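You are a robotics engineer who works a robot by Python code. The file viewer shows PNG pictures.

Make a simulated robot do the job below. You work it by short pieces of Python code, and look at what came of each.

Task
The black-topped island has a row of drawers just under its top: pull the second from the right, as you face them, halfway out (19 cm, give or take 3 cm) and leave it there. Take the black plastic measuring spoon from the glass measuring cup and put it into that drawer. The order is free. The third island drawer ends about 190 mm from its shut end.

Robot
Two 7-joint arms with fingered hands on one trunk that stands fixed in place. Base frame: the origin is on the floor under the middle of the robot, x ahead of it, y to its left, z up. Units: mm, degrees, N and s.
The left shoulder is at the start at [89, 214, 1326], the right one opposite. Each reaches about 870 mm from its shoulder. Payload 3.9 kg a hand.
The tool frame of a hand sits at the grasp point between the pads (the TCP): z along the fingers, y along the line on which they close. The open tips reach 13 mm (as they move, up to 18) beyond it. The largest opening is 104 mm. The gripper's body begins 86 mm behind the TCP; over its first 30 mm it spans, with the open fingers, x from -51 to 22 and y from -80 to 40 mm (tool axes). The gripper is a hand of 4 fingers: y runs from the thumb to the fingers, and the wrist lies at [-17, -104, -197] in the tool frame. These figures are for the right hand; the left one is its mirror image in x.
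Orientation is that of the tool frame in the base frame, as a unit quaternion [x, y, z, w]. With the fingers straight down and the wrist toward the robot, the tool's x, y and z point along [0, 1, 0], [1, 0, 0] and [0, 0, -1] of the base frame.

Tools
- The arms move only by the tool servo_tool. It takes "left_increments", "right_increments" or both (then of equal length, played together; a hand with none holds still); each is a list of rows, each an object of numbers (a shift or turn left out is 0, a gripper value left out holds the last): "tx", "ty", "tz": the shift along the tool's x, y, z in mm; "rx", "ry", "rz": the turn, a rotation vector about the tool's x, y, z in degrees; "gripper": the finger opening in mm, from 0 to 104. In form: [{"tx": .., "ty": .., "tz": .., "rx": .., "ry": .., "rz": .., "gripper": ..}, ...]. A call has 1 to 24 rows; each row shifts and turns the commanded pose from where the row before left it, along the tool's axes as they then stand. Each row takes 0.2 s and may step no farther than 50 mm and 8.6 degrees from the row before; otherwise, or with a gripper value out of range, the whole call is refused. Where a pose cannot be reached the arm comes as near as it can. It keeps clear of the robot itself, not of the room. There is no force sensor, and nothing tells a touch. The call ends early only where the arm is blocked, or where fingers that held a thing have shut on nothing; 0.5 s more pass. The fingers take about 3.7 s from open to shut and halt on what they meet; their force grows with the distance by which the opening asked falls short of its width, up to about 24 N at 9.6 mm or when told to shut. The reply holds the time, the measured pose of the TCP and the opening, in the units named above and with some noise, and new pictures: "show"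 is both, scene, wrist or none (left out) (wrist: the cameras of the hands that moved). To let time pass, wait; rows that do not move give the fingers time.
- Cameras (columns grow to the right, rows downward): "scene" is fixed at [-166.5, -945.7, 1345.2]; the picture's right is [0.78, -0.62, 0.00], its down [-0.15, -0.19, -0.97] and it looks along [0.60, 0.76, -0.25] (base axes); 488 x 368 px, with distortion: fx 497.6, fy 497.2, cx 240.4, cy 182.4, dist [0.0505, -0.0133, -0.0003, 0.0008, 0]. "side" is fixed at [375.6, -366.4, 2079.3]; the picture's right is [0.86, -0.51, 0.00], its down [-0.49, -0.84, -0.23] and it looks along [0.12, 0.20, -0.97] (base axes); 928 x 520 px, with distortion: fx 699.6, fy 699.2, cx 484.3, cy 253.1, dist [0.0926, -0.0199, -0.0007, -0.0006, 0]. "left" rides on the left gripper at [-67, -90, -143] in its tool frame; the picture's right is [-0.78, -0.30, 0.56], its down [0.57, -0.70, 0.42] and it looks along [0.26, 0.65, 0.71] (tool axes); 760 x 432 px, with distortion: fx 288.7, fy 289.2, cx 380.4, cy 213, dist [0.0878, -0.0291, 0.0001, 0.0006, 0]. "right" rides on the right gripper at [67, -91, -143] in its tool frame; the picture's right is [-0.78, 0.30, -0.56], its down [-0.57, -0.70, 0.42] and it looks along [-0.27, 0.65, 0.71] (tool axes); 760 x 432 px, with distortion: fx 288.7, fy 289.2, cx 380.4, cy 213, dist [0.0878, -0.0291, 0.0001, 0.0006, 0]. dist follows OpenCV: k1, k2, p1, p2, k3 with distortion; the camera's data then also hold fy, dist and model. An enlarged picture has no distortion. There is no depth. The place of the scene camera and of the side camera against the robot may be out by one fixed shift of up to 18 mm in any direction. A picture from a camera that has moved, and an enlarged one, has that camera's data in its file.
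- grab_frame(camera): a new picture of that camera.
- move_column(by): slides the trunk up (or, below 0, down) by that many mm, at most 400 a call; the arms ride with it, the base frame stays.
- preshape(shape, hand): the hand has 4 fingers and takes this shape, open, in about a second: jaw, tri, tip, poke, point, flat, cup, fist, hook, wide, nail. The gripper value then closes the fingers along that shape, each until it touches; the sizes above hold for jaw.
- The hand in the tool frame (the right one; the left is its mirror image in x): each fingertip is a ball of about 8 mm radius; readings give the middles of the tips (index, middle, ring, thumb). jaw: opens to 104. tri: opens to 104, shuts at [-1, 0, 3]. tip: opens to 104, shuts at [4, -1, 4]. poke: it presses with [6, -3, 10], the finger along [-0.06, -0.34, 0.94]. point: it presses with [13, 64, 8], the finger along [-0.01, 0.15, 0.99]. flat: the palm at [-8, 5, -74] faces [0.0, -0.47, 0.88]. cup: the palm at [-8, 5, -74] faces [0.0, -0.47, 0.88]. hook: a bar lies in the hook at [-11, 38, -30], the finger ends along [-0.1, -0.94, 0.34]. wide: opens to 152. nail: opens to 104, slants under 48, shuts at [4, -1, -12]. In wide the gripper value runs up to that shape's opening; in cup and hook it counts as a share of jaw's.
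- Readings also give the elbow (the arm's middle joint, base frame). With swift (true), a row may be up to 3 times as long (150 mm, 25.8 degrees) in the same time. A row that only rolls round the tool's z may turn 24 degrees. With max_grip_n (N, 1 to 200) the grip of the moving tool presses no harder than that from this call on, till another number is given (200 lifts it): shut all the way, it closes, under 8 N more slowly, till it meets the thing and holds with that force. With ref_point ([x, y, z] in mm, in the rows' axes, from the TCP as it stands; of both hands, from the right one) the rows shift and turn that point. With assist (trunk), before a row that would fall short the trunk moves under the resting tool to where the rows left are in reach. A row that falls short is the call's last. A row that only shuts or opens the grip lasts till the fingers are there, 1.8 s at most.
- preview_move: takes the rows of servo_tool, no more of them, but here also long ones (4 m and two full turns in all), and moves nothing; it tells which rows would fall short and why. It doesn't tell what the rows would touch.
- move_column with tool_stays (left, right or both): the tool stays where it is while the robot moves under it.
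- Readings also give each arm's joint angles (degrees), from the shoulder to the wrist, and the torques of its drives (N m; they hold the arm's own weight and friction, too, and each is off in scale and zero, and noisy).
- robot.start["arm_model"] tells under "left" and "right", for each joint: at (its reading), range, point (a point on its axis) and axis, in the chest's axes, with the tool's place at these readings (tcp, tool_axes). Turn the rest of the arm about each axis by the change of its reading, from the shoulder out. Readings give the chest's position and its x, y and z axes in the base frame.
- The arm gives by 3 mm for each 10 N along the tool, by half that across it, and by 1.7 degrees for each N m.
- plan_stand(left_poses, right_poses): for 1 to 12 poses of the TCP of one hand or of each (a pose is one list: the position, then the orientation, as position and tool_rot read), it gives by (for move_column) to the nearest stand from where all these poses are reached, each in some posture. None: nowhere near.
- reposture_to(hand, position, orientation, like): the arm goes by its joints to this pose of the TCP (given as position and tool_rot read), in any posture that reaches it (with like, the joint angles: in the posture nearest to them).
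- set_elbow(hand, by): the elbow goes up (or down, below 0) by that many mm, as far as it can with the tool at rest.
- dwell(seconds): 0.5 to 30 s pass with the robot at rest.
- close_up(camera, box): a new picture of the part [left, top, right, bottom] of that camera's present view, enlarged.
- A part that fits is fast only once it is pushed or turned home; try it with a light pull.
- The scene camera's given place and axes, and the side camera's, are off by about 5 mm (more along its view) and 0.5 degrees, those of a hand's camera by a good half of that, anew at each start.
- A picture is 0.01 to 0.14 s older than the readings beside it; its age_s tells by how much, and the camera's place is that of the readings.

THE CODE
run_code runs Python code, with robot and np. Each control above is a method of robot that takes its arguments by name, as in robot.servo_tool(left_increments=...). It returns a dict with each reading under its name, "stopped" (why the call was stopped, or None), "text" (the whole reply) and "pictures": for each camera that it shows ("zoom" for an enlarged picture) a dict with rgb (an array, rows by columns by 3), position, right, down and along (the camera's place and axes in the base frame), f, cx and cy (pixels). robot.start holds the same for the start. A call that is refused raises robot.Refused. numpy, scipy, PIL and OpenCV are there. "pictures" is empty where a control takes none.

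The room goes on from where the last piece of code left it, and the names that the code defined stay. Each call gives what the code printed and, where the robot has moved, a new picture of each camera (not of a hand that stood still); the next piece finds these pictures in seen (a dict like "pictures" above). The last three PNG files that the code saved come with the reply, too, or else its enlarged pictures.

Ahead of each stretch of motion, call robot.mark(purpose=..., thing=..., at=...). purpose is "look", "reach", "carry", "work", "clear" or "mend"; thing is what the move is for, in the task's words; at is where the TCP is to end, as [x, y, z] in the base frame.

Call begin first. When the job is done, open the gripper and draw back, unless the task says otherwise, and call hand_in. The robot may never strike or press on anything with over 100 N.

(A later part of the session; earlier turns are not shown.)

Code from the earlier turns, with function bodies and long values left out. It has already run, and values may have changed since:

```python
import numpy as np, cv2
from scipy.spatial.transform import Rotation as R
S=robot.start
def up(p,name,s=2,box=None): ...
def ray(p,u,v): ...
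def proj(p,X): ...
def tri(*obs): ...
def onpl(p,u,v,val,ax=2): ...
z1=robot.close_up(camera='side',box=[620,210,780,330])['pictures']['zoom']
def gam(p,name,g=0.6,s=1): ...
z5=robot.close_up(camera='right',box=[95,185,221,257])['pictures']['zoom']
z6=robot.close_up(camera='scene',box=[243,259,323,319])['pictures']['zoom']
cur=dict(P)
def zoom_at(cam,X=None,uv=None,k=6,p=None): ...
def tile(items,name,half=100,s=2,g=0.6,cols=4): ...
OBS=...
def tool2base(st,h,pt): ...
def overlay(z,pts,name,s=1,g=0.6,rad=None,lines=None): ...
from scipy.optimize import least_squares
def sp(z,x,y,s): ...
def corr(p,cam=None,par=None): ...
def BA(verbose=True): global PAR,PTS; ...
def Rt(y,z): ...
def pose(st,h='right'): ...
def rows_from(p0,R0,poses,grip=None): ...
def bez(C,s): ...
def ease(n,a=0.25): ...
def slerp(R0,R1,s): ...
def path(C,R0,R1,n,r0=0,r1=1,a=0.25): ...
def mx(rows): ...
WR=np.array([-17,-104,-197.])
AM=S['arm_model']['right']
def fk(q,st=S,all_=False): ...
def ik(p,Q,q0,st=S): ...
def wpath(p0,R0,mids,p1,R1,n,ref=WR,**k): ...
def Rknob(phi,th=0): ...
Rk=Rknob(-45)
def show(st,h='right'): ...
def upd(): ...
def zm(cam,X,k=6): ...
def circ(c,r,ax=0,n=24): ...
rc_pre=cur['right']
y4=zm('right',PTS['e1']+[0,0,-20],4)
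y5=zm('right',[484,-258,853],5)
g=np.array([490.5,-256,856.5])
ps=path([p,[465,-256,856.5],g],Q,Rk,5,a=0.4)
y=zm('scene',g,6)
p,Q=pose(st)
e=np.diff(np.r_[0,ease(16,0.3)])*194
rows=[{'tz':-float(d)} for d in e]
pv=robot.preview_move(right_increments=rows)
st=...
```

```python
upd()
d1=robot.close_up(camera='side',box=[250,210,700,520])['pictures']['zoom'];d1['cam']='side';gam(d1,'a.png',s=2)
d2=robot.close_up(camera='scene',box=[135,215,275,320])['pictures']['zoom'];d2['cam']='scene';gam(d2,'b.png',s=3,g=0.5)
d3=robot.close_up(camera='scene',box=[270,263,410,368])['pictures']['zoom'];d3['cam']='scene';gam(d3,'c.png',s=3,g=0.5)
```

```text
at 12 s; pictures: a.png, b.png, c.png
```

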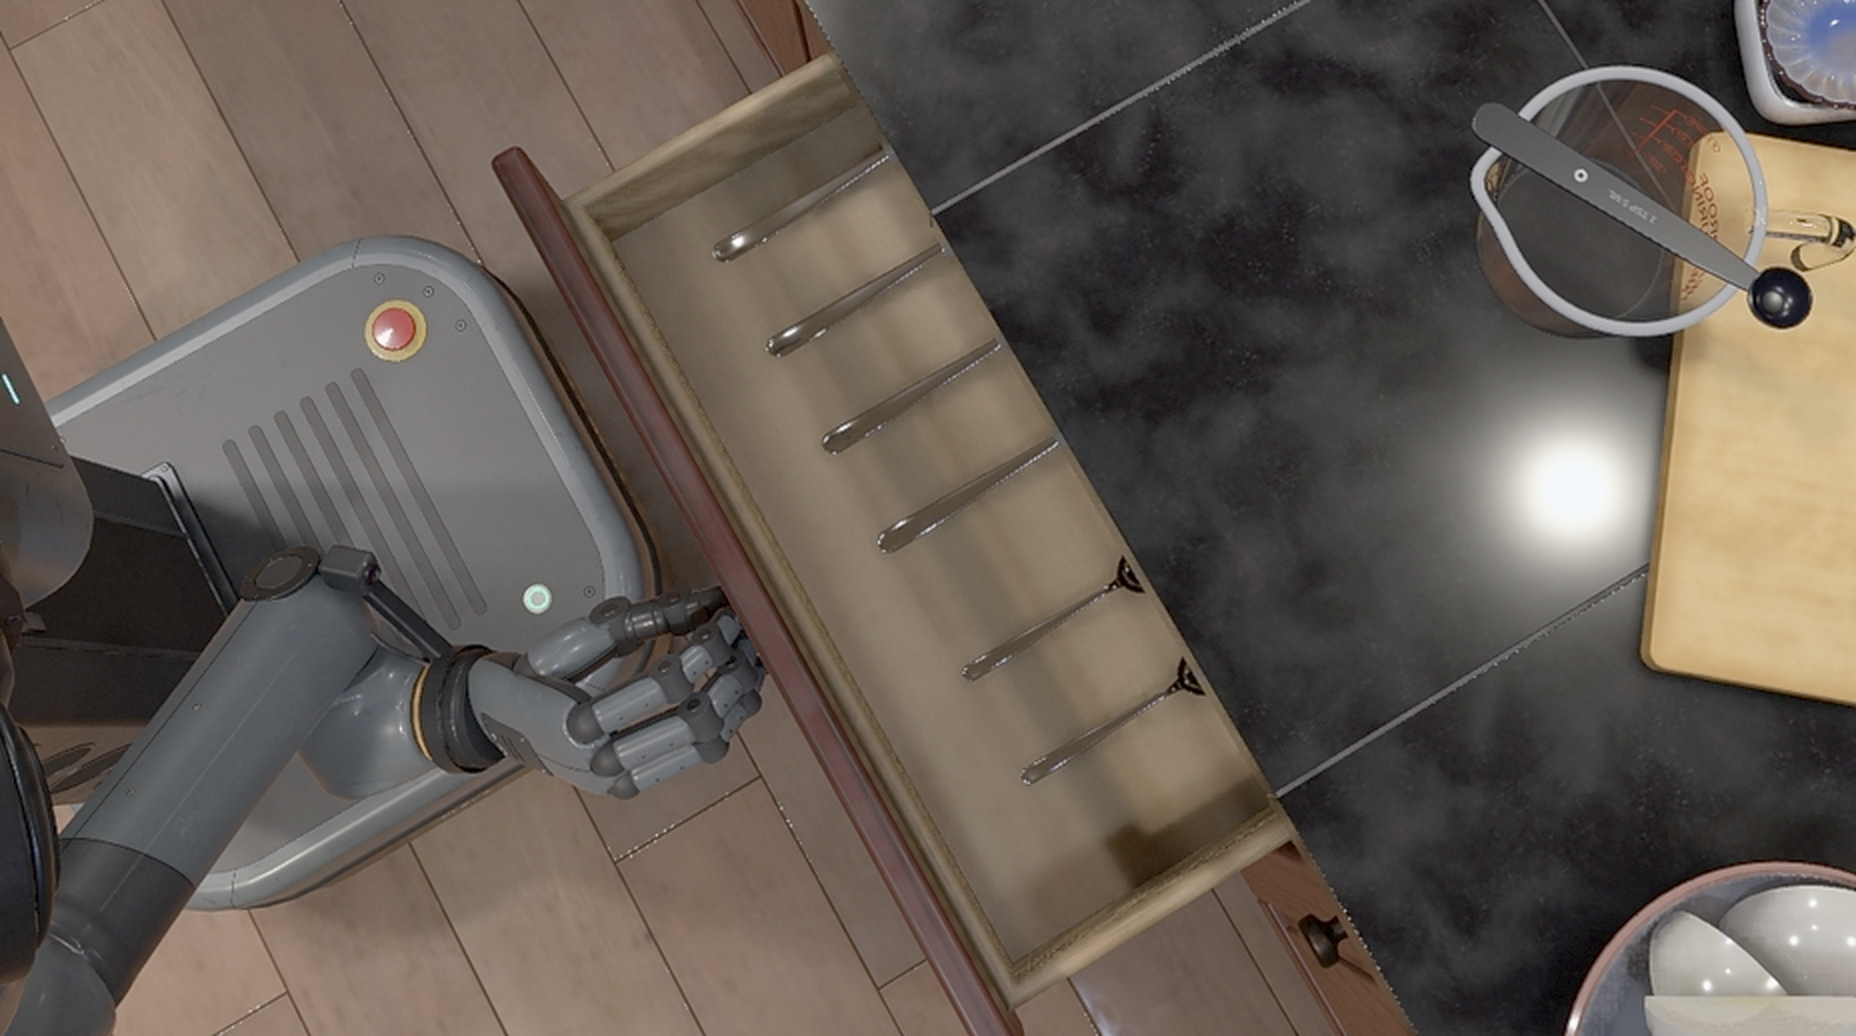

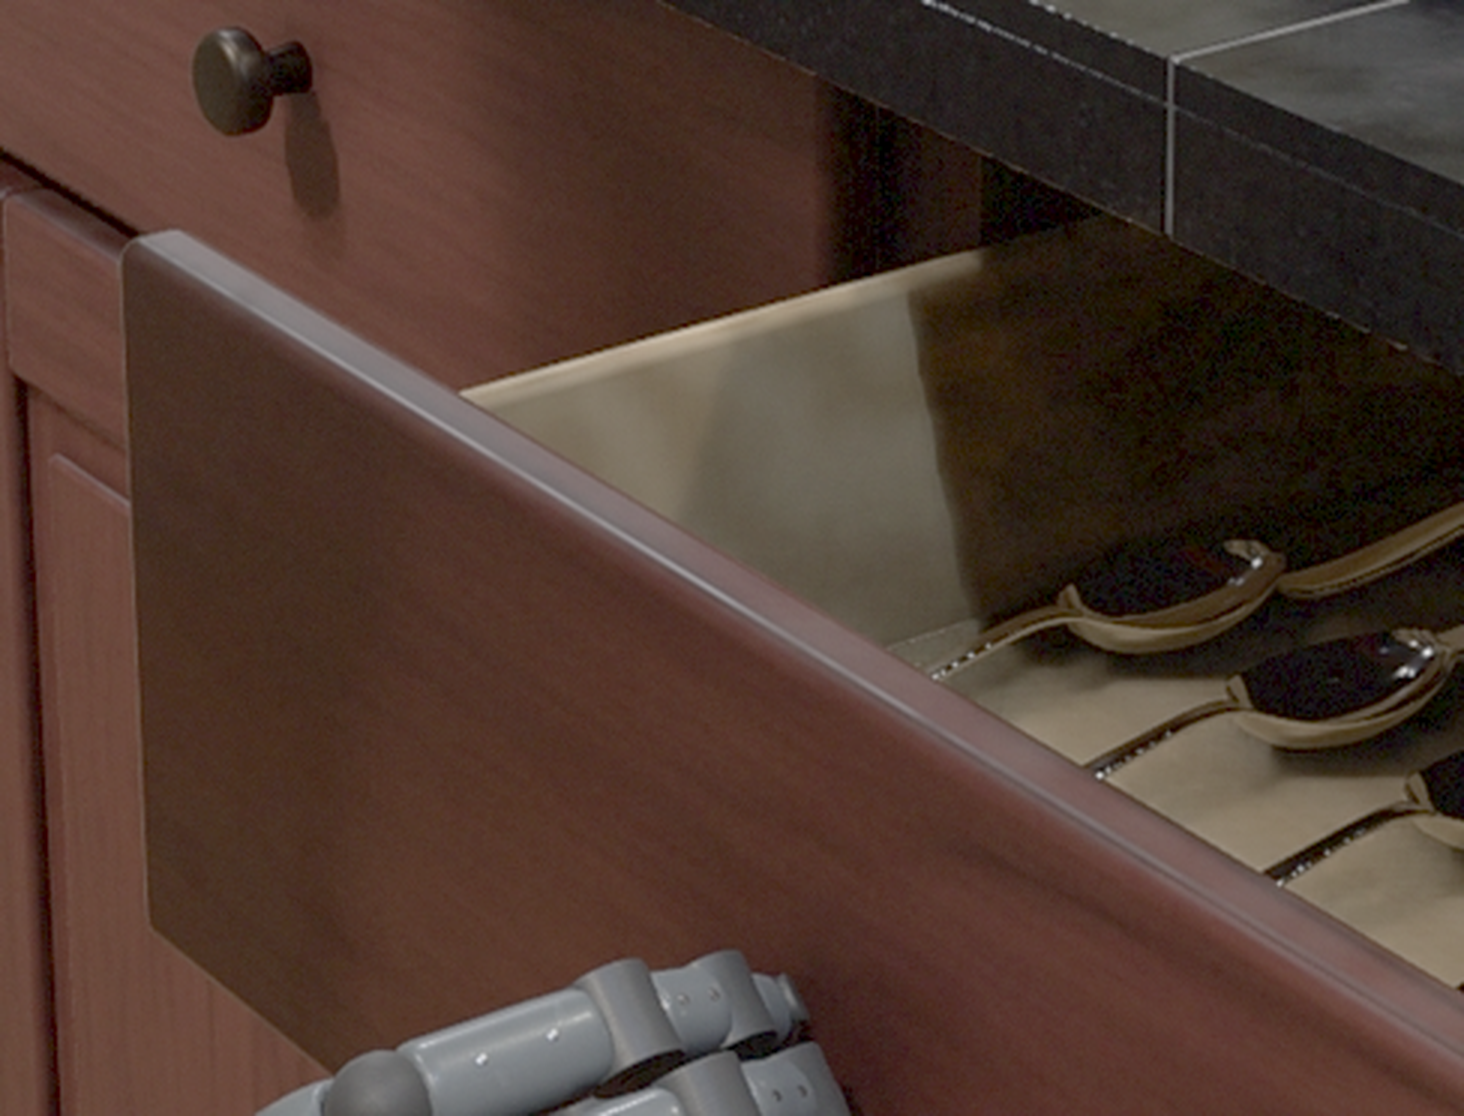

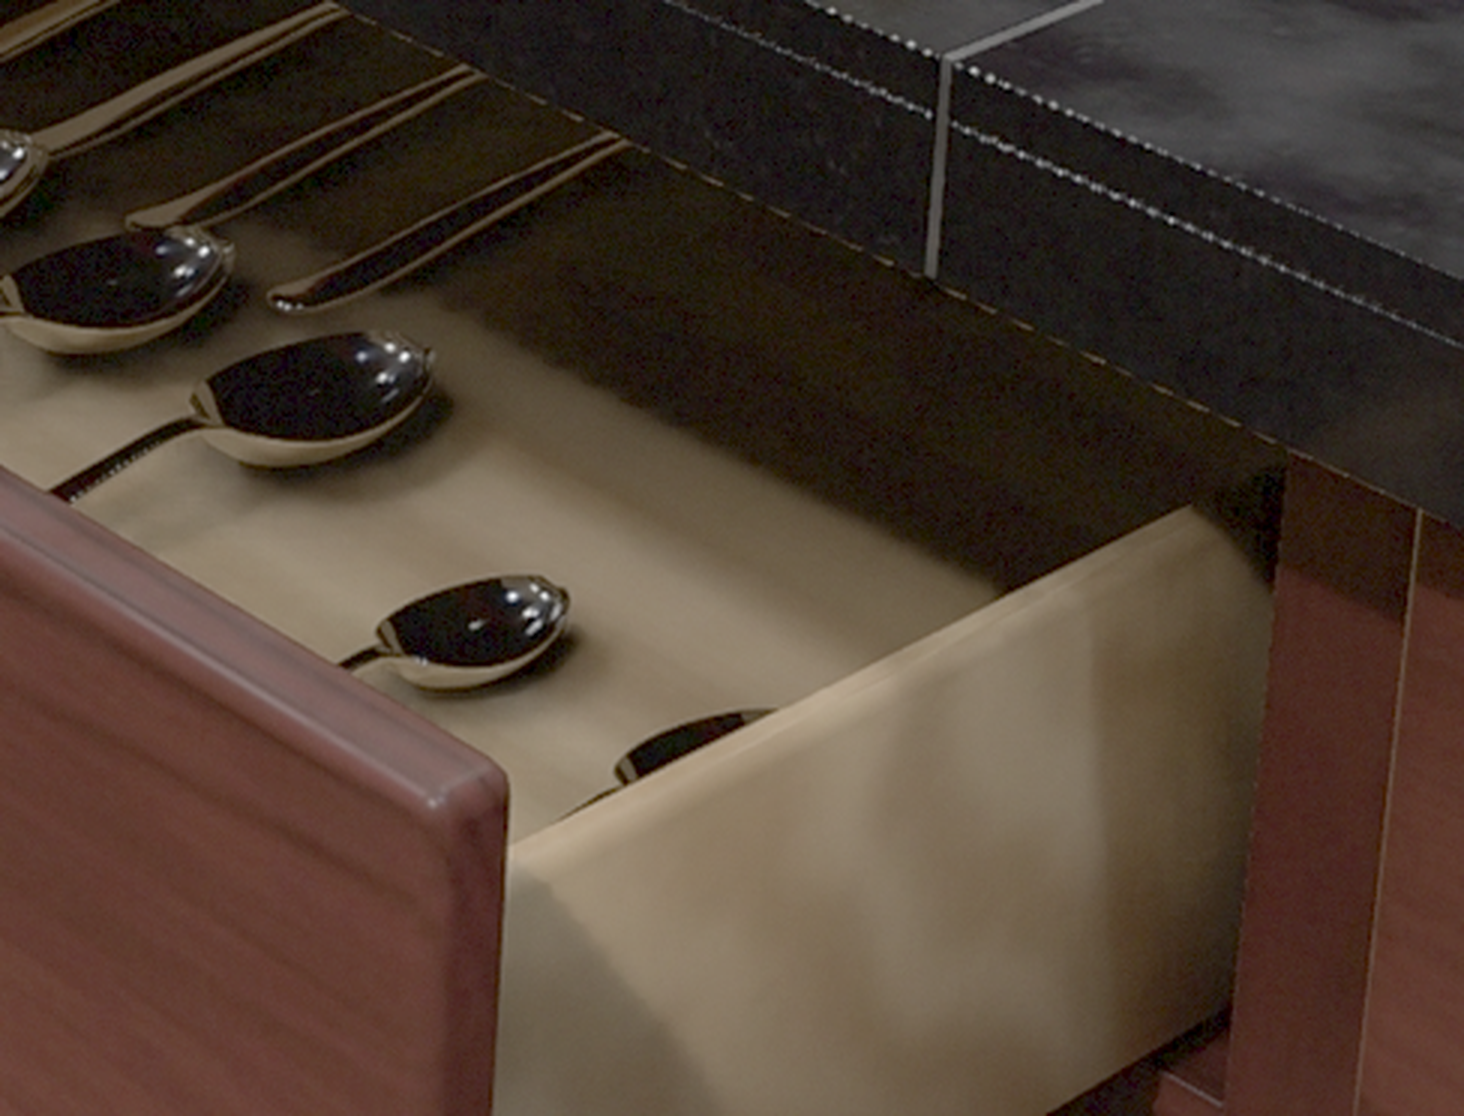

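```python
D1,D2,D3=corr(d1),corr(d2),corr(d3)
print('front top left inner',tri(sp(D1,520,146,2),sp(D2,180,230,3)))
print('front top left outer',tri(sp(D1,492,162,2),sp(D2,122,254,3)))
print('tsp neck',tri(sp(D1,1116,584,2),sp(D3,380,645,3)),tri(sp(D1,1176,686,2),sp(D3,617,782,3)))
# side wall top: y from side camera, z from scene
for z in (890,900,910):
    a=onpl(*sp(D1,700,133,2),z);print(z,a,onpl(*sp(D2,700,330,3),a[1],1))
for z in (800,810,820):
    a=onpl(*sp(D1,613,241,2),z);print(z,a,onpl(*sp(D2,940,630,3),a[1],1))
for n,uv in dict(s1=(714,254),s2=(767,350),s3=(823,445),s4=(879,545),t1=(962,675),t2=(1022,778),flr_r=(1010,965),flr_r2=(1260,800)).items(): print(n,onpl(*sp(D1,*uv,2),810))
for n,uv in dict(inner_l=(585,210),inner_r=(1014,980),inner_r2=(1275,812)).items(): print(n,onpl(*sp(D1,*uv,2),900))
for n,uv in dict(outer=(750,640),inner=(790,640)).items(): print(n,onpl(*sp(D1,*uv,2),932))
```

```text
front top left inner (array([325.5,  -8. , 936.4]), [0.7, 0.7])
front top left outer (array([310.5,  -8.3, 934.8]), [0.2, 0.2])
tsp neck (array([ 479. , -335.9,  818.7]), [0.3, 0.3]) (array([ 478.5, -395.3,  819.5]), [0.7, 0.7])
890 [407.  -34.7 890. ] [438.6 -34.7 894.4]
900 [406.7 -37.4 900. ] [436.8 -37.4 895.8]
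910 [406.4 -40.1 910. ] [434.9 -40.1 897.1]
800 [339.2 -39.5 800. ] [501.8 -39.5 805. ]
810 [339.4 -42.  810. ] [499.9 -42.  806.5]
820 [339.7 -44.5 820. ] [498.  -44.5 808. ]
s1 [383.2 -75.9 810. ]
s2 [ 382.4 -136.1  810. ]
s3 [ 383.3 -195.4  810. ]
s4 [ 382.8 -255.9  810. ]
t1 [ 386.9 -335.4  810. ]
t2 [ 387.4 -395.6  810. ]
flr_r [ 335.7 -470.9  810. ]
flr_r2 [ 487.2 -466.5  810. ]
inner_l [337.3 -43.2 900. ]
inner_r [ 336.7 -469.3  900. ]
inner_r2 [ 482.3 -466.7  900. ]
outer [ 307.7 -273.2  932. ]
inner [ 324.  -282.7  932. ]
at 12 s; pictures: none, as the robot has not moved
```

```python
Z1=corr(z1)
rim=np.array([onpl(Z1,u,v,1078) for u,v in [(395,102),(480,124),(540,182),(561,255),(520,365),(430,413),(330,398),(275,345),(300,128)]])
f=least_squares(lambda c:np.linalg.norm(rim[:,:2]-c[:2],axis=1)-c[2],[730,-310,55]);CUP=f.x;print('cup',CUP.round(1),f.fun.round(1))
ax=PTS['bowl']-PTS['ring'];ax[2]=0;ax/=np.linalg.norm(ax);nrm=np.array([-ax[1],ax[0],0]);print(ax,nrm,np.degrees(np.arctan2(nrm[1],nrm[0])))
for n,uv in dict(a=(355,203),b=(325,246),c=(420,246),d=(394,287),e=(204,146),f=(630,403),g=(233,133),h=(207,175)).items():
    d=onpl(Z1,*uv,1082)-PTS['ring'];print(n,round(d@ax,1),round(d@nrm,1))
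d=np.r_[CUP[:2],1082]-PTS['ring'];print('cup centre in spoon frame',d@ax,d@nrm)
def hand(w):
    s=[]
    for x in (10,-12,-35):
        s+=[(x,w/2+8,3.6,9),(x,w/2+15,-15,12),(x*1.1,w*.3+28,-40,13),(x*1.1,28,-85,14),(x*1.05,-5,-105,17),(x,-35,-122,19)]
    s+=[(0,-w/2-8,3,9),(0,-w/2-16,-22,13),(0,-w*.3-28,-56,17),(0,-35,-100,20),(-17,-62,-141,38),(-17,-83,-169,44),(-17,-104,-197,48),(69,-96,-149,22)]
    return np.array(s,float)
BOX=dict(front=([308,-510,778],[325,-6,937]),knob=([285,-273,840],[309,-240,873]),inner=([325,-482,800],[337,-30,897]),top=([479,-1010,942],[1100,1000,981]),cab=([506,-1000,915],[1100,1000,942]),
  rwall=([325,-482,800],[520,-468,897]),cup=([660,-380,981],[800,-245,1083]),bowl=([530,-760,981],[730,-570,1090]))
def clear(p,Q,w,elbow=None,skip=()):
    h=hand(w);c=p+Q.apply(h[:,:3]);r=h[:,3]
    if elbow is not None:
        c=np.vstack([c,np.linspace(p+Q.apply(WR),elbow,8)]);r=np.r_[r,np.linspace(45,60,8)]
    out={}
    for n,(a,b) in BOX.items():
        if n in skip: continue
        d=np.linalg.norm(c-np.clip(c,a,b),axis=1)-r;out[n]=(int(d.min()),int(d.argmin()))
    return sorted(out.items(),key=lambda k:k[1][0])[:2]
Rs=Rt(nrm,[0,0,-1])
G=PTS['ring']+8*ax;G[2]=1082;print('G',G)
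p,Q=pose(st)
b=p+[-35,0,0]
ps0=[(p+(b-p)*e,Q) for e in ease(3,0.4)]
ps1=path([b,[240,-300,1060],[520,-330,1260],[G[0],G[1],1240],G+[0,0,50]],Q,Rs,23,r0=0.04,r1=0.85)
rows=rows_from(p,Q,ps0[-1:]+ps1);print(mx(rows[1:]),robot.preview_move(right_increments=rows)['text'])
q=np.array(st['right_joint angles'])
for pp,QQ in ps1:
    q,e=ik(pp,QQ,q);el=fk(q,all_=True)[2][3]
    print(pp.round(),q.round(),round(e,1),clear(pp,QQ,80,el))
```

```text
cup [ 730.9 -312.1   53.6] [-0.8  0.5  0.9 -0.1 -1.2 -0.1  1.3 -0.5 -0.1]
[ 0.44708803 -0.89448996  0.        ] [0.89448996 0.44708803 0.        ] 26.557007652334136
a 1.0 9.5
b -0.1 -8.8
c 26.3 8.5
d 25.9 -8.3
e -51.1 -1.1
f 109.8 0.0
g -45.1 8.1
h -45.1 -9.2
cup centre in spoon frame 22.826773357562296 3.5767165341479683
G [ 721.05922927 -300.44400571 1082.        ]
(np.float64(36.6), np.float64(7.2)) right hand would fall short: row 9, 10, 11, 12, 13, 14, 15, 16, 17, 18, 19 (row 9: joint 1, 4 at its end (1 is at the shoulder); short by 29.0 mm and 6.0 degrees; another posture of the arm reaches the last pose; with assist the robot looks for a place from which the rows are in reach)
right fingertips at the last pose, as now bent (base frame): [[726.0, -290.0, 1131.0], [733.0, -307.0, 1131.0], [739.0, -325.0, 1134.0], [706.0, -310.0, 1133.0]]
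[ 261. -256.  864.] [-38.  21. -40.  89.  47.  92.   9.] 0.0 [('knob', (20, 18)), ('front', (34, 0))]
[ 261. -259.  878.] [-40.  22. -39.  93.  47.  90.   8.] 0.0 [('knob', (16, 18)), ('front', (34, 0))]
[ 262. -264.  899.] [-44.  26. -38. 101.  47.  86.   5.] 0.0 [('knob', (14, 18)), ('front', (30, 0))]
[ 267. -269.  926.] [-49.  32. -37. 111.  48.  79.   1.] 0.0 [('knob', (17, 18)), ('front', (22, 12))]
[ 277. -276.  958.] [-54.  39. -34. 122.  51.  72.  -5.] 0.0 [('front', (29, 18)), ('knob', (40, 18))]
[ 293. -282.  991.] [-59.  47. -28. 133.  56.  63. -10.] 0.0 [('front', (23, 18)), ('inner', (62, 18))]
[ 312. -288. 1021.] [-65.  53. -19. 143.  64.  54. -16.] 0.0 [('front', (38, 18)), ('inner', (82, 18))]
[ 334. -292. 1050.] [-66.  -4.  -3. 135. -35.  28.  64.] 0.2 [('front', (65, 18)), ('inner', (106, 18))]
[ 358. -297. 1077.] [-62.   9.   0. 140. -39.  15.  73.] 0.0 [('front', (93, 18)), ('inner', (133, 18))]
[ 385. -300. 1101.] [-58.  29.   6. 143. -37.   1.  84.] 0.0 [('front', (123, 18)), ('top', (141, 12))]
[ 414. -303. 1124.] [-57.  51.  15. 144. -29.  -9.  93.] 0.0 [('top', (139, 18)), ('front', (154, 18))]
[ 444. -306. 1144.] [-60.  70.  27. 142. -17. -13.  98.] 0.0 [('top', (142, 18)), ('cup', (177, 12))]
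[ 476. -308. 1162.] [-66.  85.  41. 139.   6. -14.  89.] 0.0 [('top', (151, 18)), ('cup', (154, 12))]
[ 509. -309. 1177.] [-66.  94.  51. 136.  42. -19.  62.] 0.0 [('cup', (135, 12)), ('top', (165, 18))]
[ 544. -309. 1189.] [-57. 103.  52. 129.  71. -25.  40.] 0.0 [('cup', (121, 12)), ('top', (181, 18))]
[ 579. -309. 1198.] [-52. 115.  51. 117.  93. -29.  24.] 0.0 [('cup', (113, 12)), ('top', (194, 18))]
[ 616. -308. 1202.] [-54. 128.  55. 103. 113. -34.   8.] 0.0 [('cup', (111, 12)), ('top', (203, 18))]
[ 652. -307. 1200.] [-61. 141.  60.  85. 126. -42.  -6.] 0.0 [('cup', (105, 12)), ('top', (206, 18))]
[ 684. -304. 1190.] [-66. 147.  62.  76. 129. -43. -11.] 5.3 [('cup', (94, 0)), ('top', (196, 0))]
[ 706. -302. 1174.] [-66. 147.  60.  78. 128. -38.  -9.] 25.7 [('cup', (77, 0)), ('top', (179, 0))]
[ 717. -301. 1155.] [-66. 147.  58.  80. 127. -34.  -8.] 38.0 [('cup', (59, 0)), ('top', (161, 0))]
[ 721. -301. 1141.] [-66. 147.  56.  81. 127. -31.  -7.] 44.1 [('cup', (45, 0)), ('top', (147, 0))]
[ 721. -300. 1132.] [-66. 147.  55.  82. 127. -29.  -7.] 46.6 [('cup', (36, 0)), ('top', (138, 0))]
at 12 s; pictures: scene, side
```

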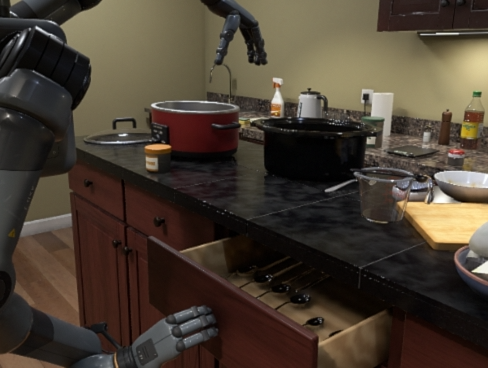

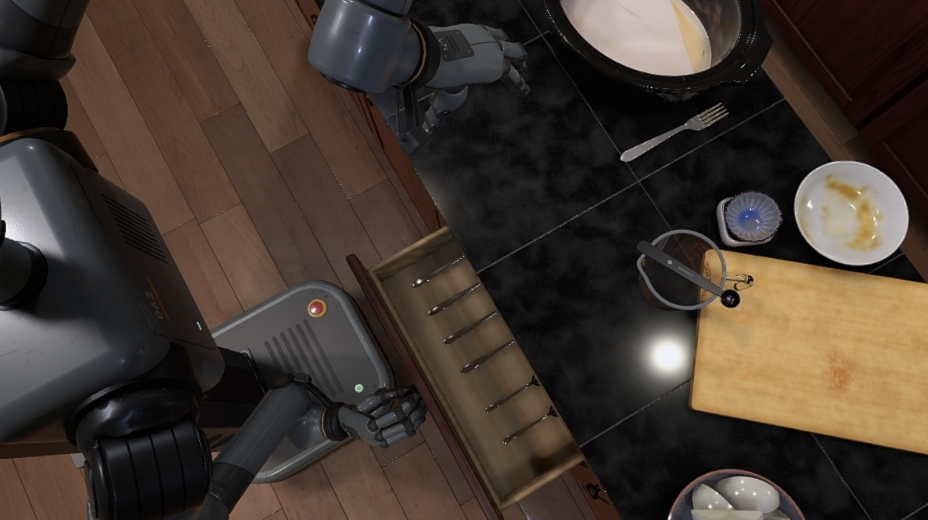

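```python
import time
AX=np.array(AM['axis']);AX/=np.linalg.norm(AX,axis=1)[:,None];PT=np.array(AM['point']);AT=np.array(AM['at']);CH=np.array(S['chest position'])
def fkv(qs):
    n=len(qs);M=np.tile(np.eye(3),(n,1,1));t=np.zeros((n,3))
    for i in range(7):
        if i==3: el=M@PT[i]+t+CH
        E=R.from_rotvec(np.radians(qs[:,i]-AT[i])[:,None]*AX[i]).as_matrix()
        t=t+np.einsum('nij,nj->ni',M,PT[i]-E@PT[i]);M=M@E
    return M@np.array(AM['tcp'])+t+CH,M@np.array(AM['tool_axes']).T,el
qa,_=ik(b,Q,np.array(st['right_joint angles']))
top=G+[0,0,45]
qb,_=ik(top,Rs,np.array([52,45,-17,73,61,-79,-10.]))
print(qa.round(),qb.round())
from scipy.special import comb
N=40;ss=np.linspace(0,1,N);Bm=np.array([comb(5,k)*ss**k*(1-ss)**(5-k) for k in range(6)]).T
h=hand(90)
def resid(x):
    qs=Bm@np.vstack([qa,x.reshape(4,7),qb]);pp,M,el=fkv(qs)
    c=pp[:,None]+np.einsum('nij,kj->nki',M,h[:,:3])
    r=[np.diff(qs,axis=0).ravel()*1.5,np.diff(pp,axis=0).ravel()*0.8,np.diff(M,axis=0).ravel()*120]
    for n,m in (('front',32),('knob',18),('top',55),('cup',32)):
        a,bb=BOX[n];d=np.linalg.norm(c-np.clip(c,a,bb),axis=2)-h[:,3]
        r.append(np.maximum(m-d,0).ravel()*3)
    r.append(np.maximum(qs[:,3]-133,0)*10);r.append(np.maximum(-55-qs[:,0],0)*10);r.append(np.maximum(15-qs[:,1],0)*10)
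    return np.concatenate(r)
x0=np.array([[-55,30,-35,115,45,60,5],[-50,25,-10,140,40,0,5],[-10,25,0,140,40,-50,5],[45,45,-15,90,60,-75,-10.]]).ravel()
s=least_squares(resid,x0);qs=Bm@np.vstack([qa,s.x.reshape(4,7),qb]);pp,M,el=fkv(qs)
from scipy.spatial.transform import Slerp
def resample(pp,RR,n,a=0.2,wrot=4):
    d=np.maximum(np.linalg.norm(np.diff(pp,axis=0),axis=1),1e-6);ang=np.degrees((RR[:-1].inv()*RR[1:]).magnitude())
    L=np.r_[0,np.cumsum(np.hypot(d,wrot*ang))];sl=Slerp(L,RR);e=np.minimum(ease(n,a)*L[-1],L[-1])
    return [(np.array([np.interp(x,L,pp[:,k]) for k in range(3)]),sl(x)) for x in e]
ps1=resample(pp,R.from_matrix(M),23)
rows=rows_from(p,Q,ps0[-1:]+ps1);print(mx(rows[1:]),robot.preview_move(right_increments=rows)['text'])
q=np.array(st['right_joint angles'])
for a_,QQ in ps1:
    q,e=ik(a_,QQ,q);el=fk(q,all_=True)[2][3]
    print(a_.round(),q.round(),round(e,1),clear(a_,QQ,80,el))
```

```text
[-37.  20. -40.  86.  47.  93.  10.] [ 50.  44. -18.  76.  59. -78.  -7.]
(np.float64(34.3), np.float64(7.6)) every row is in reach
right fingertips at the last pose, as now bent (base frame): [[726.0, -290.0, 1126.0], [733.0, -307.0, 1126.0], [739.0, -326.0, 1129.0], [706.0, -310.0, 1128.0]]
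[ 260. -255.  864.] [-38.  21. -40.  89.  47.  92.   9.] 0.0 [('knob', (22, 18)), ('front', (34, 12))]
[ 257. -256.  881.] [-41.  24. -40.  94.  46.  90.   9.] 0.0 [('knob', (23, 18)), ('front', (35, 12))]
[ 255. -258.  906.] [-44.  29. -40. 101.  44.  87.   8.] 0.0 [('knob', (25, 18)), ('front', (34, 12))]
[ 256. -261.  938.] [-48.  35. -39. 108.  44.  84.   8.] 0.0 [('front', (31, 12)), ('knob', (35, 18))]
[ 266. -265.  971.] [-50.  42. -37. 116.  44.  80.   7.] 0.0 [('front', (39, 18)), ('knob', (57, 18))]
[ 284. -268.  999.] [-51.  49. -34. 122.  46.  76.   7.] 0.0 [('front', (31, 18)), ('inner', (72, 18))]
[ 309. -271. 1020.] [-51.  55. -30. 127.  49.  70.   7.] 0.0 [('front', (36, 18)), ('inner', (80, 18))]
[ 338. -273. 1037.] [-50.  60. -25. 131.  53.  64.   6.] 0.0 [('front', (44, 19)), ('inner', (87, 19))]
[ 370. -274. 1050.] [-49.  63. -19. 133.  57.  57.   6.] 0.0 [('front', (57, 19)), ('inner', (97, 19))]
[ 402. -276. 1060.] [-47.  66. -13. 135.  62.  48.   5.] 0.0 [('front', (71, 22)), ('top', (95, 18))]
[ 434. -278. 1069.] [-44.  67.  -8. 135.  68.  38.   3.] 0.0 [('top', (73, 18)), ('front', (78, 23))]
[ 467. -280. 1078.] [-40.  68.  -3. 135.  76.  28.  -1.] 0.0 [('top', (59, 18)), ('front', (92, 24))]
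[ 498. -282. 1086.] [-34.  71.   2. 134.  91.  18. -11.] 0.0 [('top', (57, 18)), ('cab', (102, 18))]
[ 528. -284. 1093.] [-27.  86.   1. 131. 112.  18. -20.] 0.0 [('top', (66, 18)), ('cup', (80, 12))]
[ 557. -285. 1101.] [-12.  96.  -8. 128. 128.  15. -26.] 0.0 [('cup', (55, 12)), ('top', (76, 18))]
[ 585. -286. 1108.] [ 24. 102. -38. 122. 152.   7. -43.] 0.1 [('cup', (38, 12)), ('top', (87, 18))]
[ 611. -287. 1114.] [  99.   98. -114.  114.  164.    2.  -51.] 0.1 [('cup', (36, 12)), ('top', (97, 18))]
[ 637. -289. 1121.] [ 120.   86. -136.  107.  160.   -1.  -39.] 0.0 [('cup', (39, 12)), ('top', (109, 18))]
[ 662. -293. 1127.] [ 124.   77. -140.  100.  153.   -7.  -28.] 0.0 [('cup', (39, 18)), ('top', (120, 18))]
[ 685. -297. 1131.] [ 121.   70. -138.   92.  147.  -15.  -21.] 0.0 [('cup', (30, 18)), ('top', (128, 18))]
[ 703. -300. 1131.] [ 117.   67. -133.   84.  142.  -23.  -17.] 0.0 [('cup', (31, 18)), ('top', (133, 18))]
[ 715. -300. 1129.] [ 113.   64. -128.   78.  138.  -30.  -16.] 0.0 [('cup', (32, 18)), ('top', (134, 18))]
[ 721. -300. 1127.] [ 110.   63. -124.   75.  135.  -33.  -15.] 0.0 [('cup', (31, 12)), ('top', (133, 12))]
at 12 s; pictures: scene, side
```

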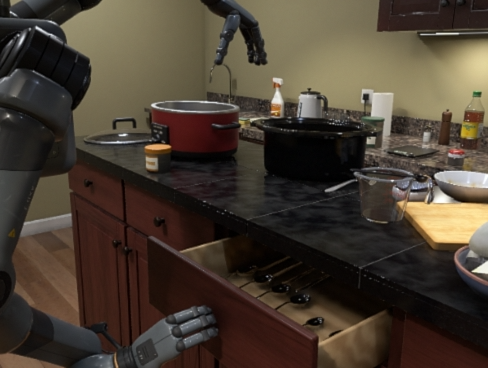

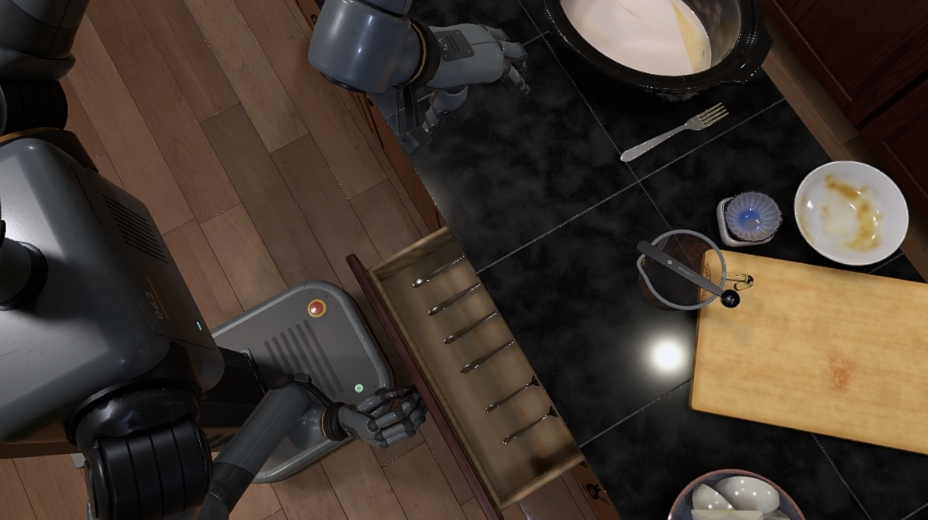

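```python
robot.mark(purpose='clear',thing='knob of the second drawer from the right',at=[float(v) for v in b])
rows=[{'gripper':48}]+rows_from(p,Q,ps0,grip=[54,60,66])
st=robot.servo_tool(right_increments=rows);show(st)
robot.mark(purpose='reach',thing='black plastic measuring spoon',at=[float(v) for v in G.round()])
st=robot.preshape(shape='tri',hand='right');show(st)
```

```text
stopped None
t 14.6
right_position [259.9, -255.4, 855.7]
right_tool_rot [0.654, 0.268, 0.653, 0.272]
right_width 65.4
right_fingertips [[10.9, 39.9, 4.4], [-11.2, 39.5, 4.1], [-33.0, 41.7, -0.5], [0.1, -40.4, 3.6]]
right_joint angles [-37.1, 19.9, -40.1, 86.5, 47.3, 92.9, 9.9]
right_joint torques [-4.84, -0.14, 0.28, 4.27, -1.14, 0.67, -0.03]
right_elbow [-100.9, -289.2, 1068.1]
chest position [-0.1, -0.8, 1298.0]
left_position [546.0, -37.7, 1311.9]
stopped None
t 15.5
right_position [259.8, -255.5, 855.7]
right_tool_rot [0.653, 0.269, 0.653, 0.273]
right_width 101.0
right_fingertips [[11.4, 59.6, 3.4], [-10.5, 59.7, 3.8], [-29.8, -6.6, -51.4], [-0.7, -60.1, 1.1]]
right_joint angles [-37.1, 19.9, -40.1, 86.5, 47.4, 92.9, 9.9]
right_joint torques [-4.49, -0.82, 0.22, 4.74, -1.12, 0.57, -0.06]
right_elbow [-100.9, -289.2, 1068.1]
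chest position [-0.3, -0.9, 1298.0]
left_position [546.5, -37.9, 1311.8]
at 15 s; pictures: scene, right, side
```

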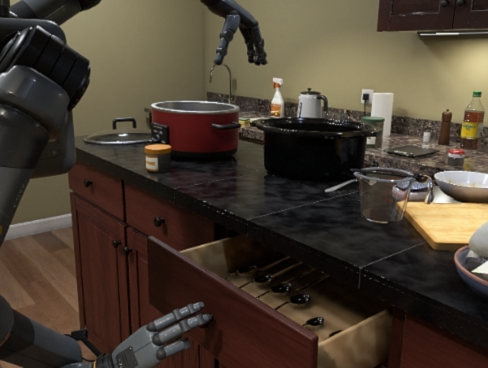

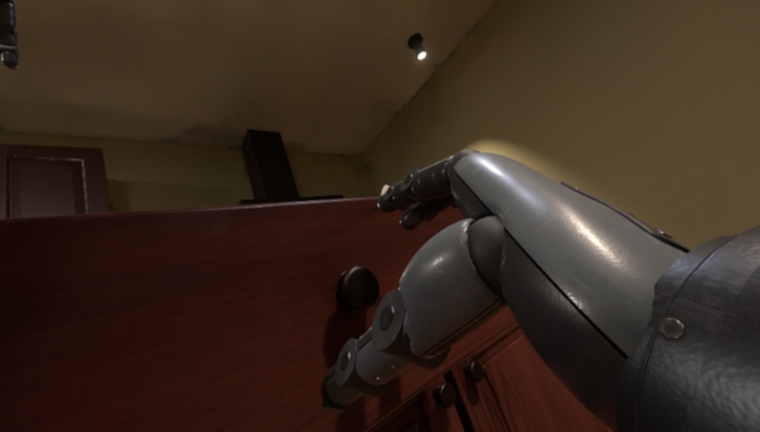

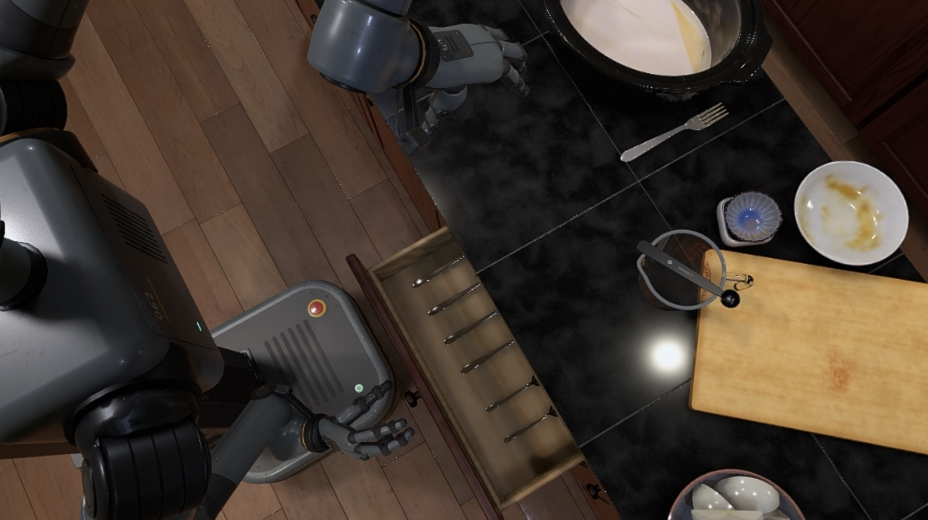

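```python
upd();rc_open=cur['right']
p,Q=pose(st)
u=np.clip((pp[:,0]-380)/(pp[-1,0]-380),0,1)
pp2=pp.copy();pp2[:,2]+=32*np.sin(np.pi*u**2)**0.8*(u>0)-8*u**4
pp2=np.nan_to_num(pp2)
ps1=resample(pp2,R.from_matrix(M),24)
rows=rows_from(p,Q,ps1,grip=[max(38,101-5*(i+1)) for i in range(24)])
pv=robot.preview_move(right_increments=rows);print(mx(rows),pv['text']);print([a.round() for a,_ in ps1[-8:]])
if 'every row' in pv['text']:
    st=robot.servo_tool(right_increments=rows,show='both');show(st)
```

```text
(np.float64(33.6), np.float64(7.5)) every row is in reach
right fingertips at the last pose, as now bent (base frame): [[769.0, -263.0, 1116.0], [781.0, -283.0, 1115.0], [729.0, -330.0, 1170.0], [668.0, -328.0, 1118.0]]
[array([ 594., -286., 1139.]), array([ 620., -288., 1146.]), array([ 645., -290., 1150.]), array([ 670., -294., 1150.]), array([ 691., -298., 1144.]), array([ 707., -300., 1135.]), array([ 716., -300., 1125.]), array([ 721., -300., 1119.])]
stopped None
t 20.8
right_position [720.8, -301.2, 1118.1]
right_tool_rot [0.524, 0.851, -0.002, -0.001]
right_width 38.5
right_fingertips [[8.6, 27.1, 4.2], [-11.1, 26.5, 3.6], [-29.6, -6.4, -53.6], [-1.0, -27.8, 3.3]]
right_joint angles [52.2, 51.8, -28.5, 76.8, 68.4, -71.2, -4.5]
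right_joint torques [16.12, 6.88, 8.62, 3.72, -0.94, 0.64, 0.02]
right_elbow [296.3, -404.3, 1226.6]
chest position [-0.0, -0.8, 1298.3]
left_position [547.0, -37.9, 1311.6]
at 21 s; pictures: scene, right, side
```

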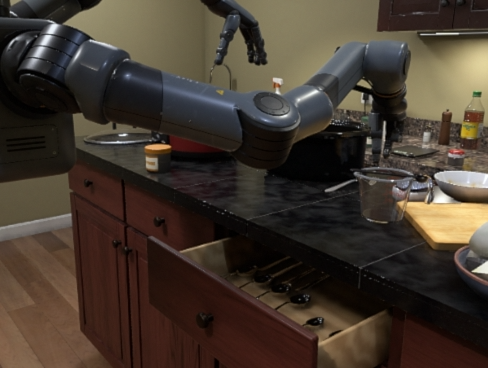

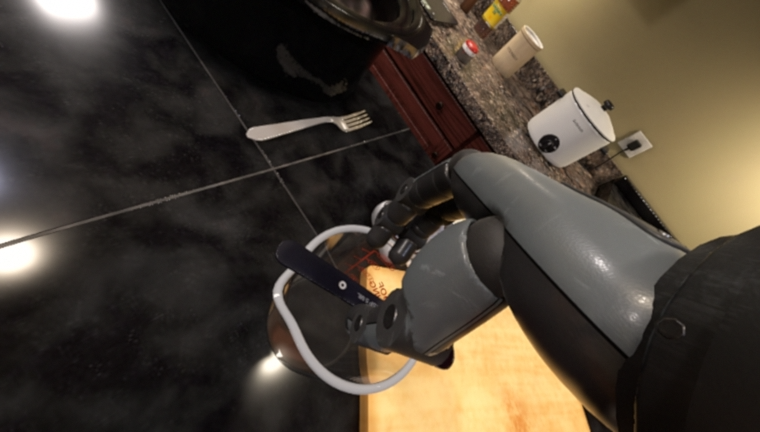

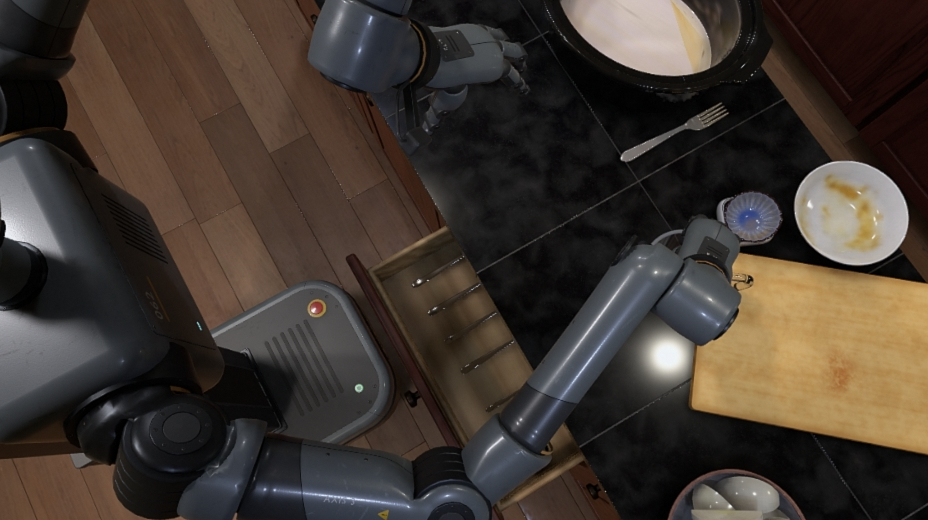

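```python
upd()
def look3(st,X,pts,k=(3,5,5),rad=8):
    out=[]
    tips=[tool2base(st,'right',st['right_fingertips'][i]) for i in (0,1,3)]
    L=sum([circ(a,2.5,2,8) for a in pts],[])
    for cam,kk,n,s in zip(('right','scene','left'),k,'abc',(1.6,2.5,1.6)):
        z=zm(cam,X,kk);overlay(corr(z),tips,n+'.png',s=s,rad=rad,lines=L);out.append(z)
    return out,tips
(w1,w2,w3),tips=look3(st,G+[0,0,15],[PTS['ring'],PTS['end']])
```

```text
at 21 s; pictures: a.png, b.png, c.png
```

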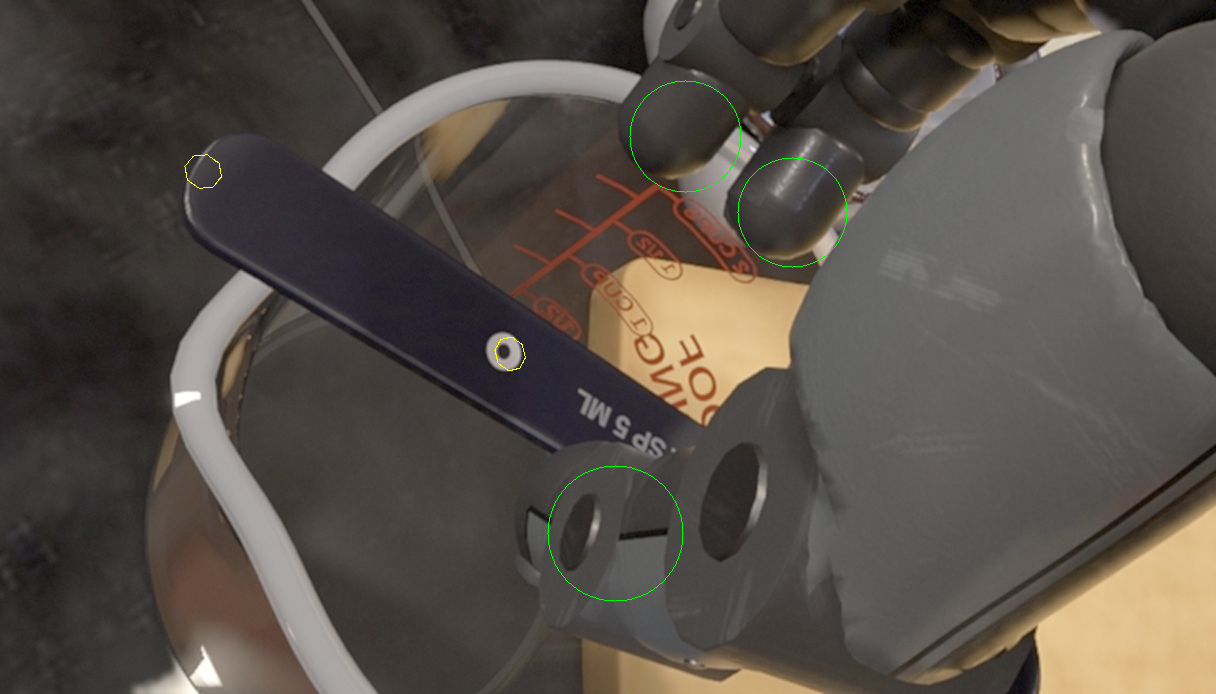

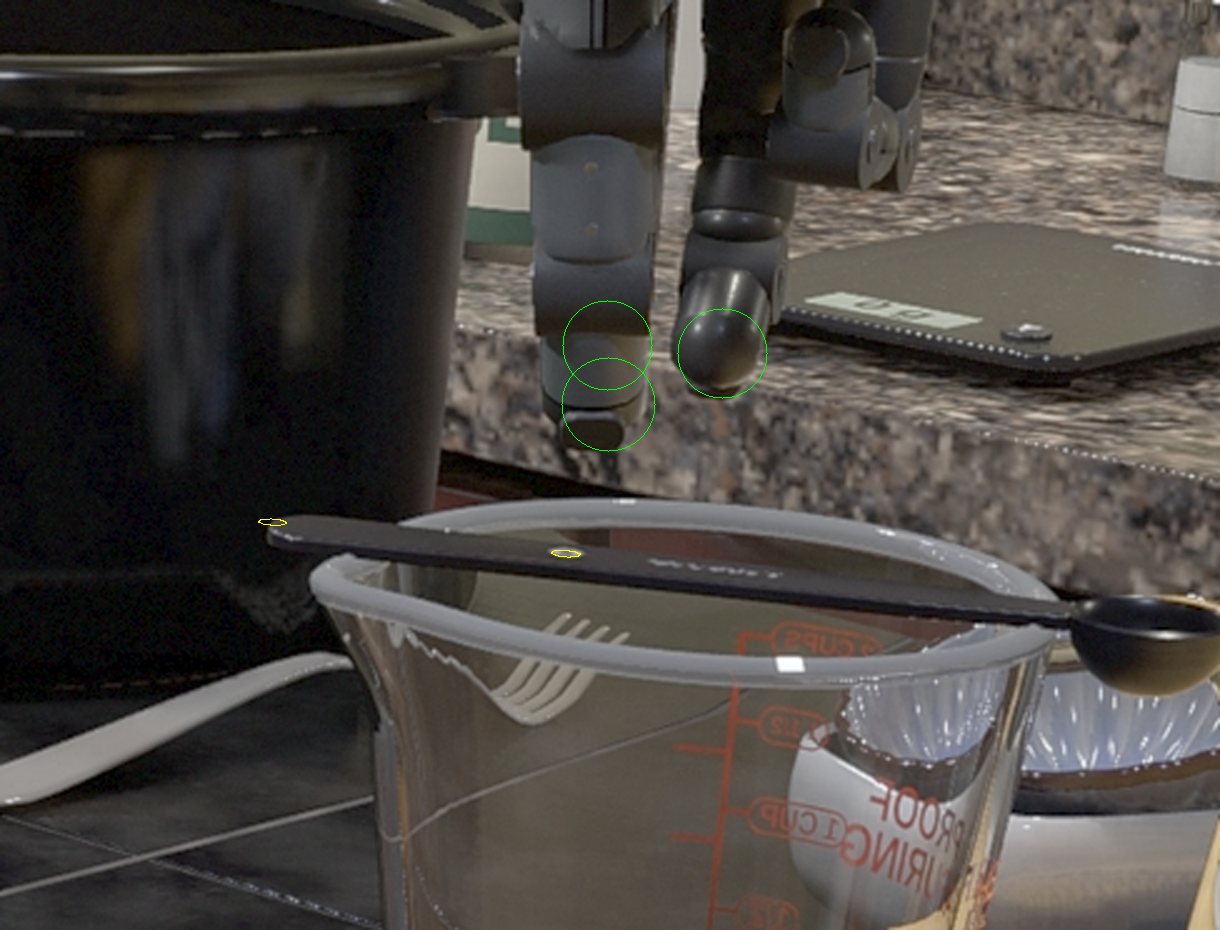

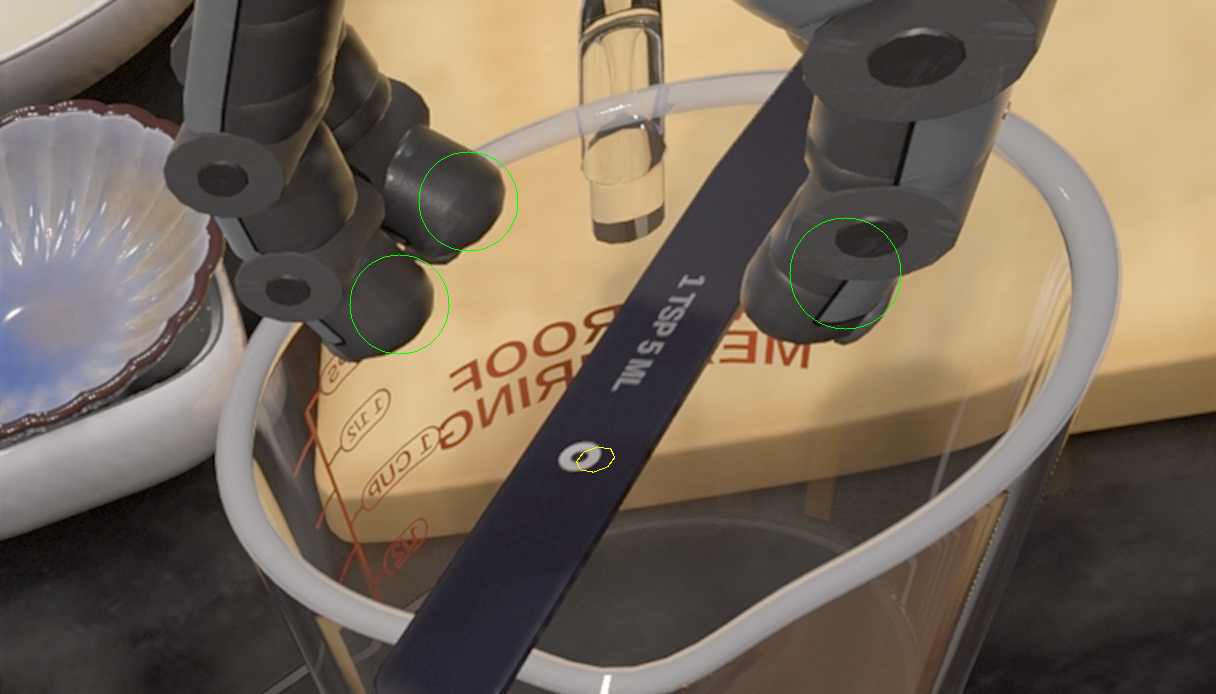

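```python
p,Q=pose(st)
g=G-0.5*nrm+np.array([0,0.3,0]);g[2]=1081.7
ps=[(p+(g-p)*e,slerp(Q,Rs,e)) for e in ease(5,0.45)]
rows=rows_from(p,Q,ps)+[{},{'gripper':0}]
robot.mark(purpose='reach',thing='black plastic measuring spoon',at=[float(v) for v in g.round()])
rows[-2]={'tz':0}
st=robot.servo_tool(right_increments=rows,max_grip_n=5,show='both');show(st)
for k,v in st['pictures'].items(): v['cam']=k;cur[k]=v
(w1,w2,w3),tips=look3(st,G+[0,0,5],[PTS['ring'],PTS['end']])
```

```text
stopped None
t 24.0
right_position [720.9, -299.2, 1083.2]
right_tool_rot [0.525, 0.851, 0.003, -0.001]
right_width 11.5
right_fingertips [[7.9, 11.6, 4.7], [-11.1, 11.0, 4.1], [-30.4, -6.5, -58.9], [-0.9, -17.9, 3.8]]
right_joint angles [49.2, 50.4, -29.1, 76.4, 67.1, -67.4, -5.3]
right_joint torques [15.96, 6.26, 8.33, 3.71, -0.83, 0.52, -0.04]
right_elbow [293.1, -401.4, 1209.8]
chest position [-0.2, -0.9, 1298.3]
left_position [546.7, -37.9, 1311.7]
at 24 s; pictures: scene, right, side, a.png, b.png, c.png
```

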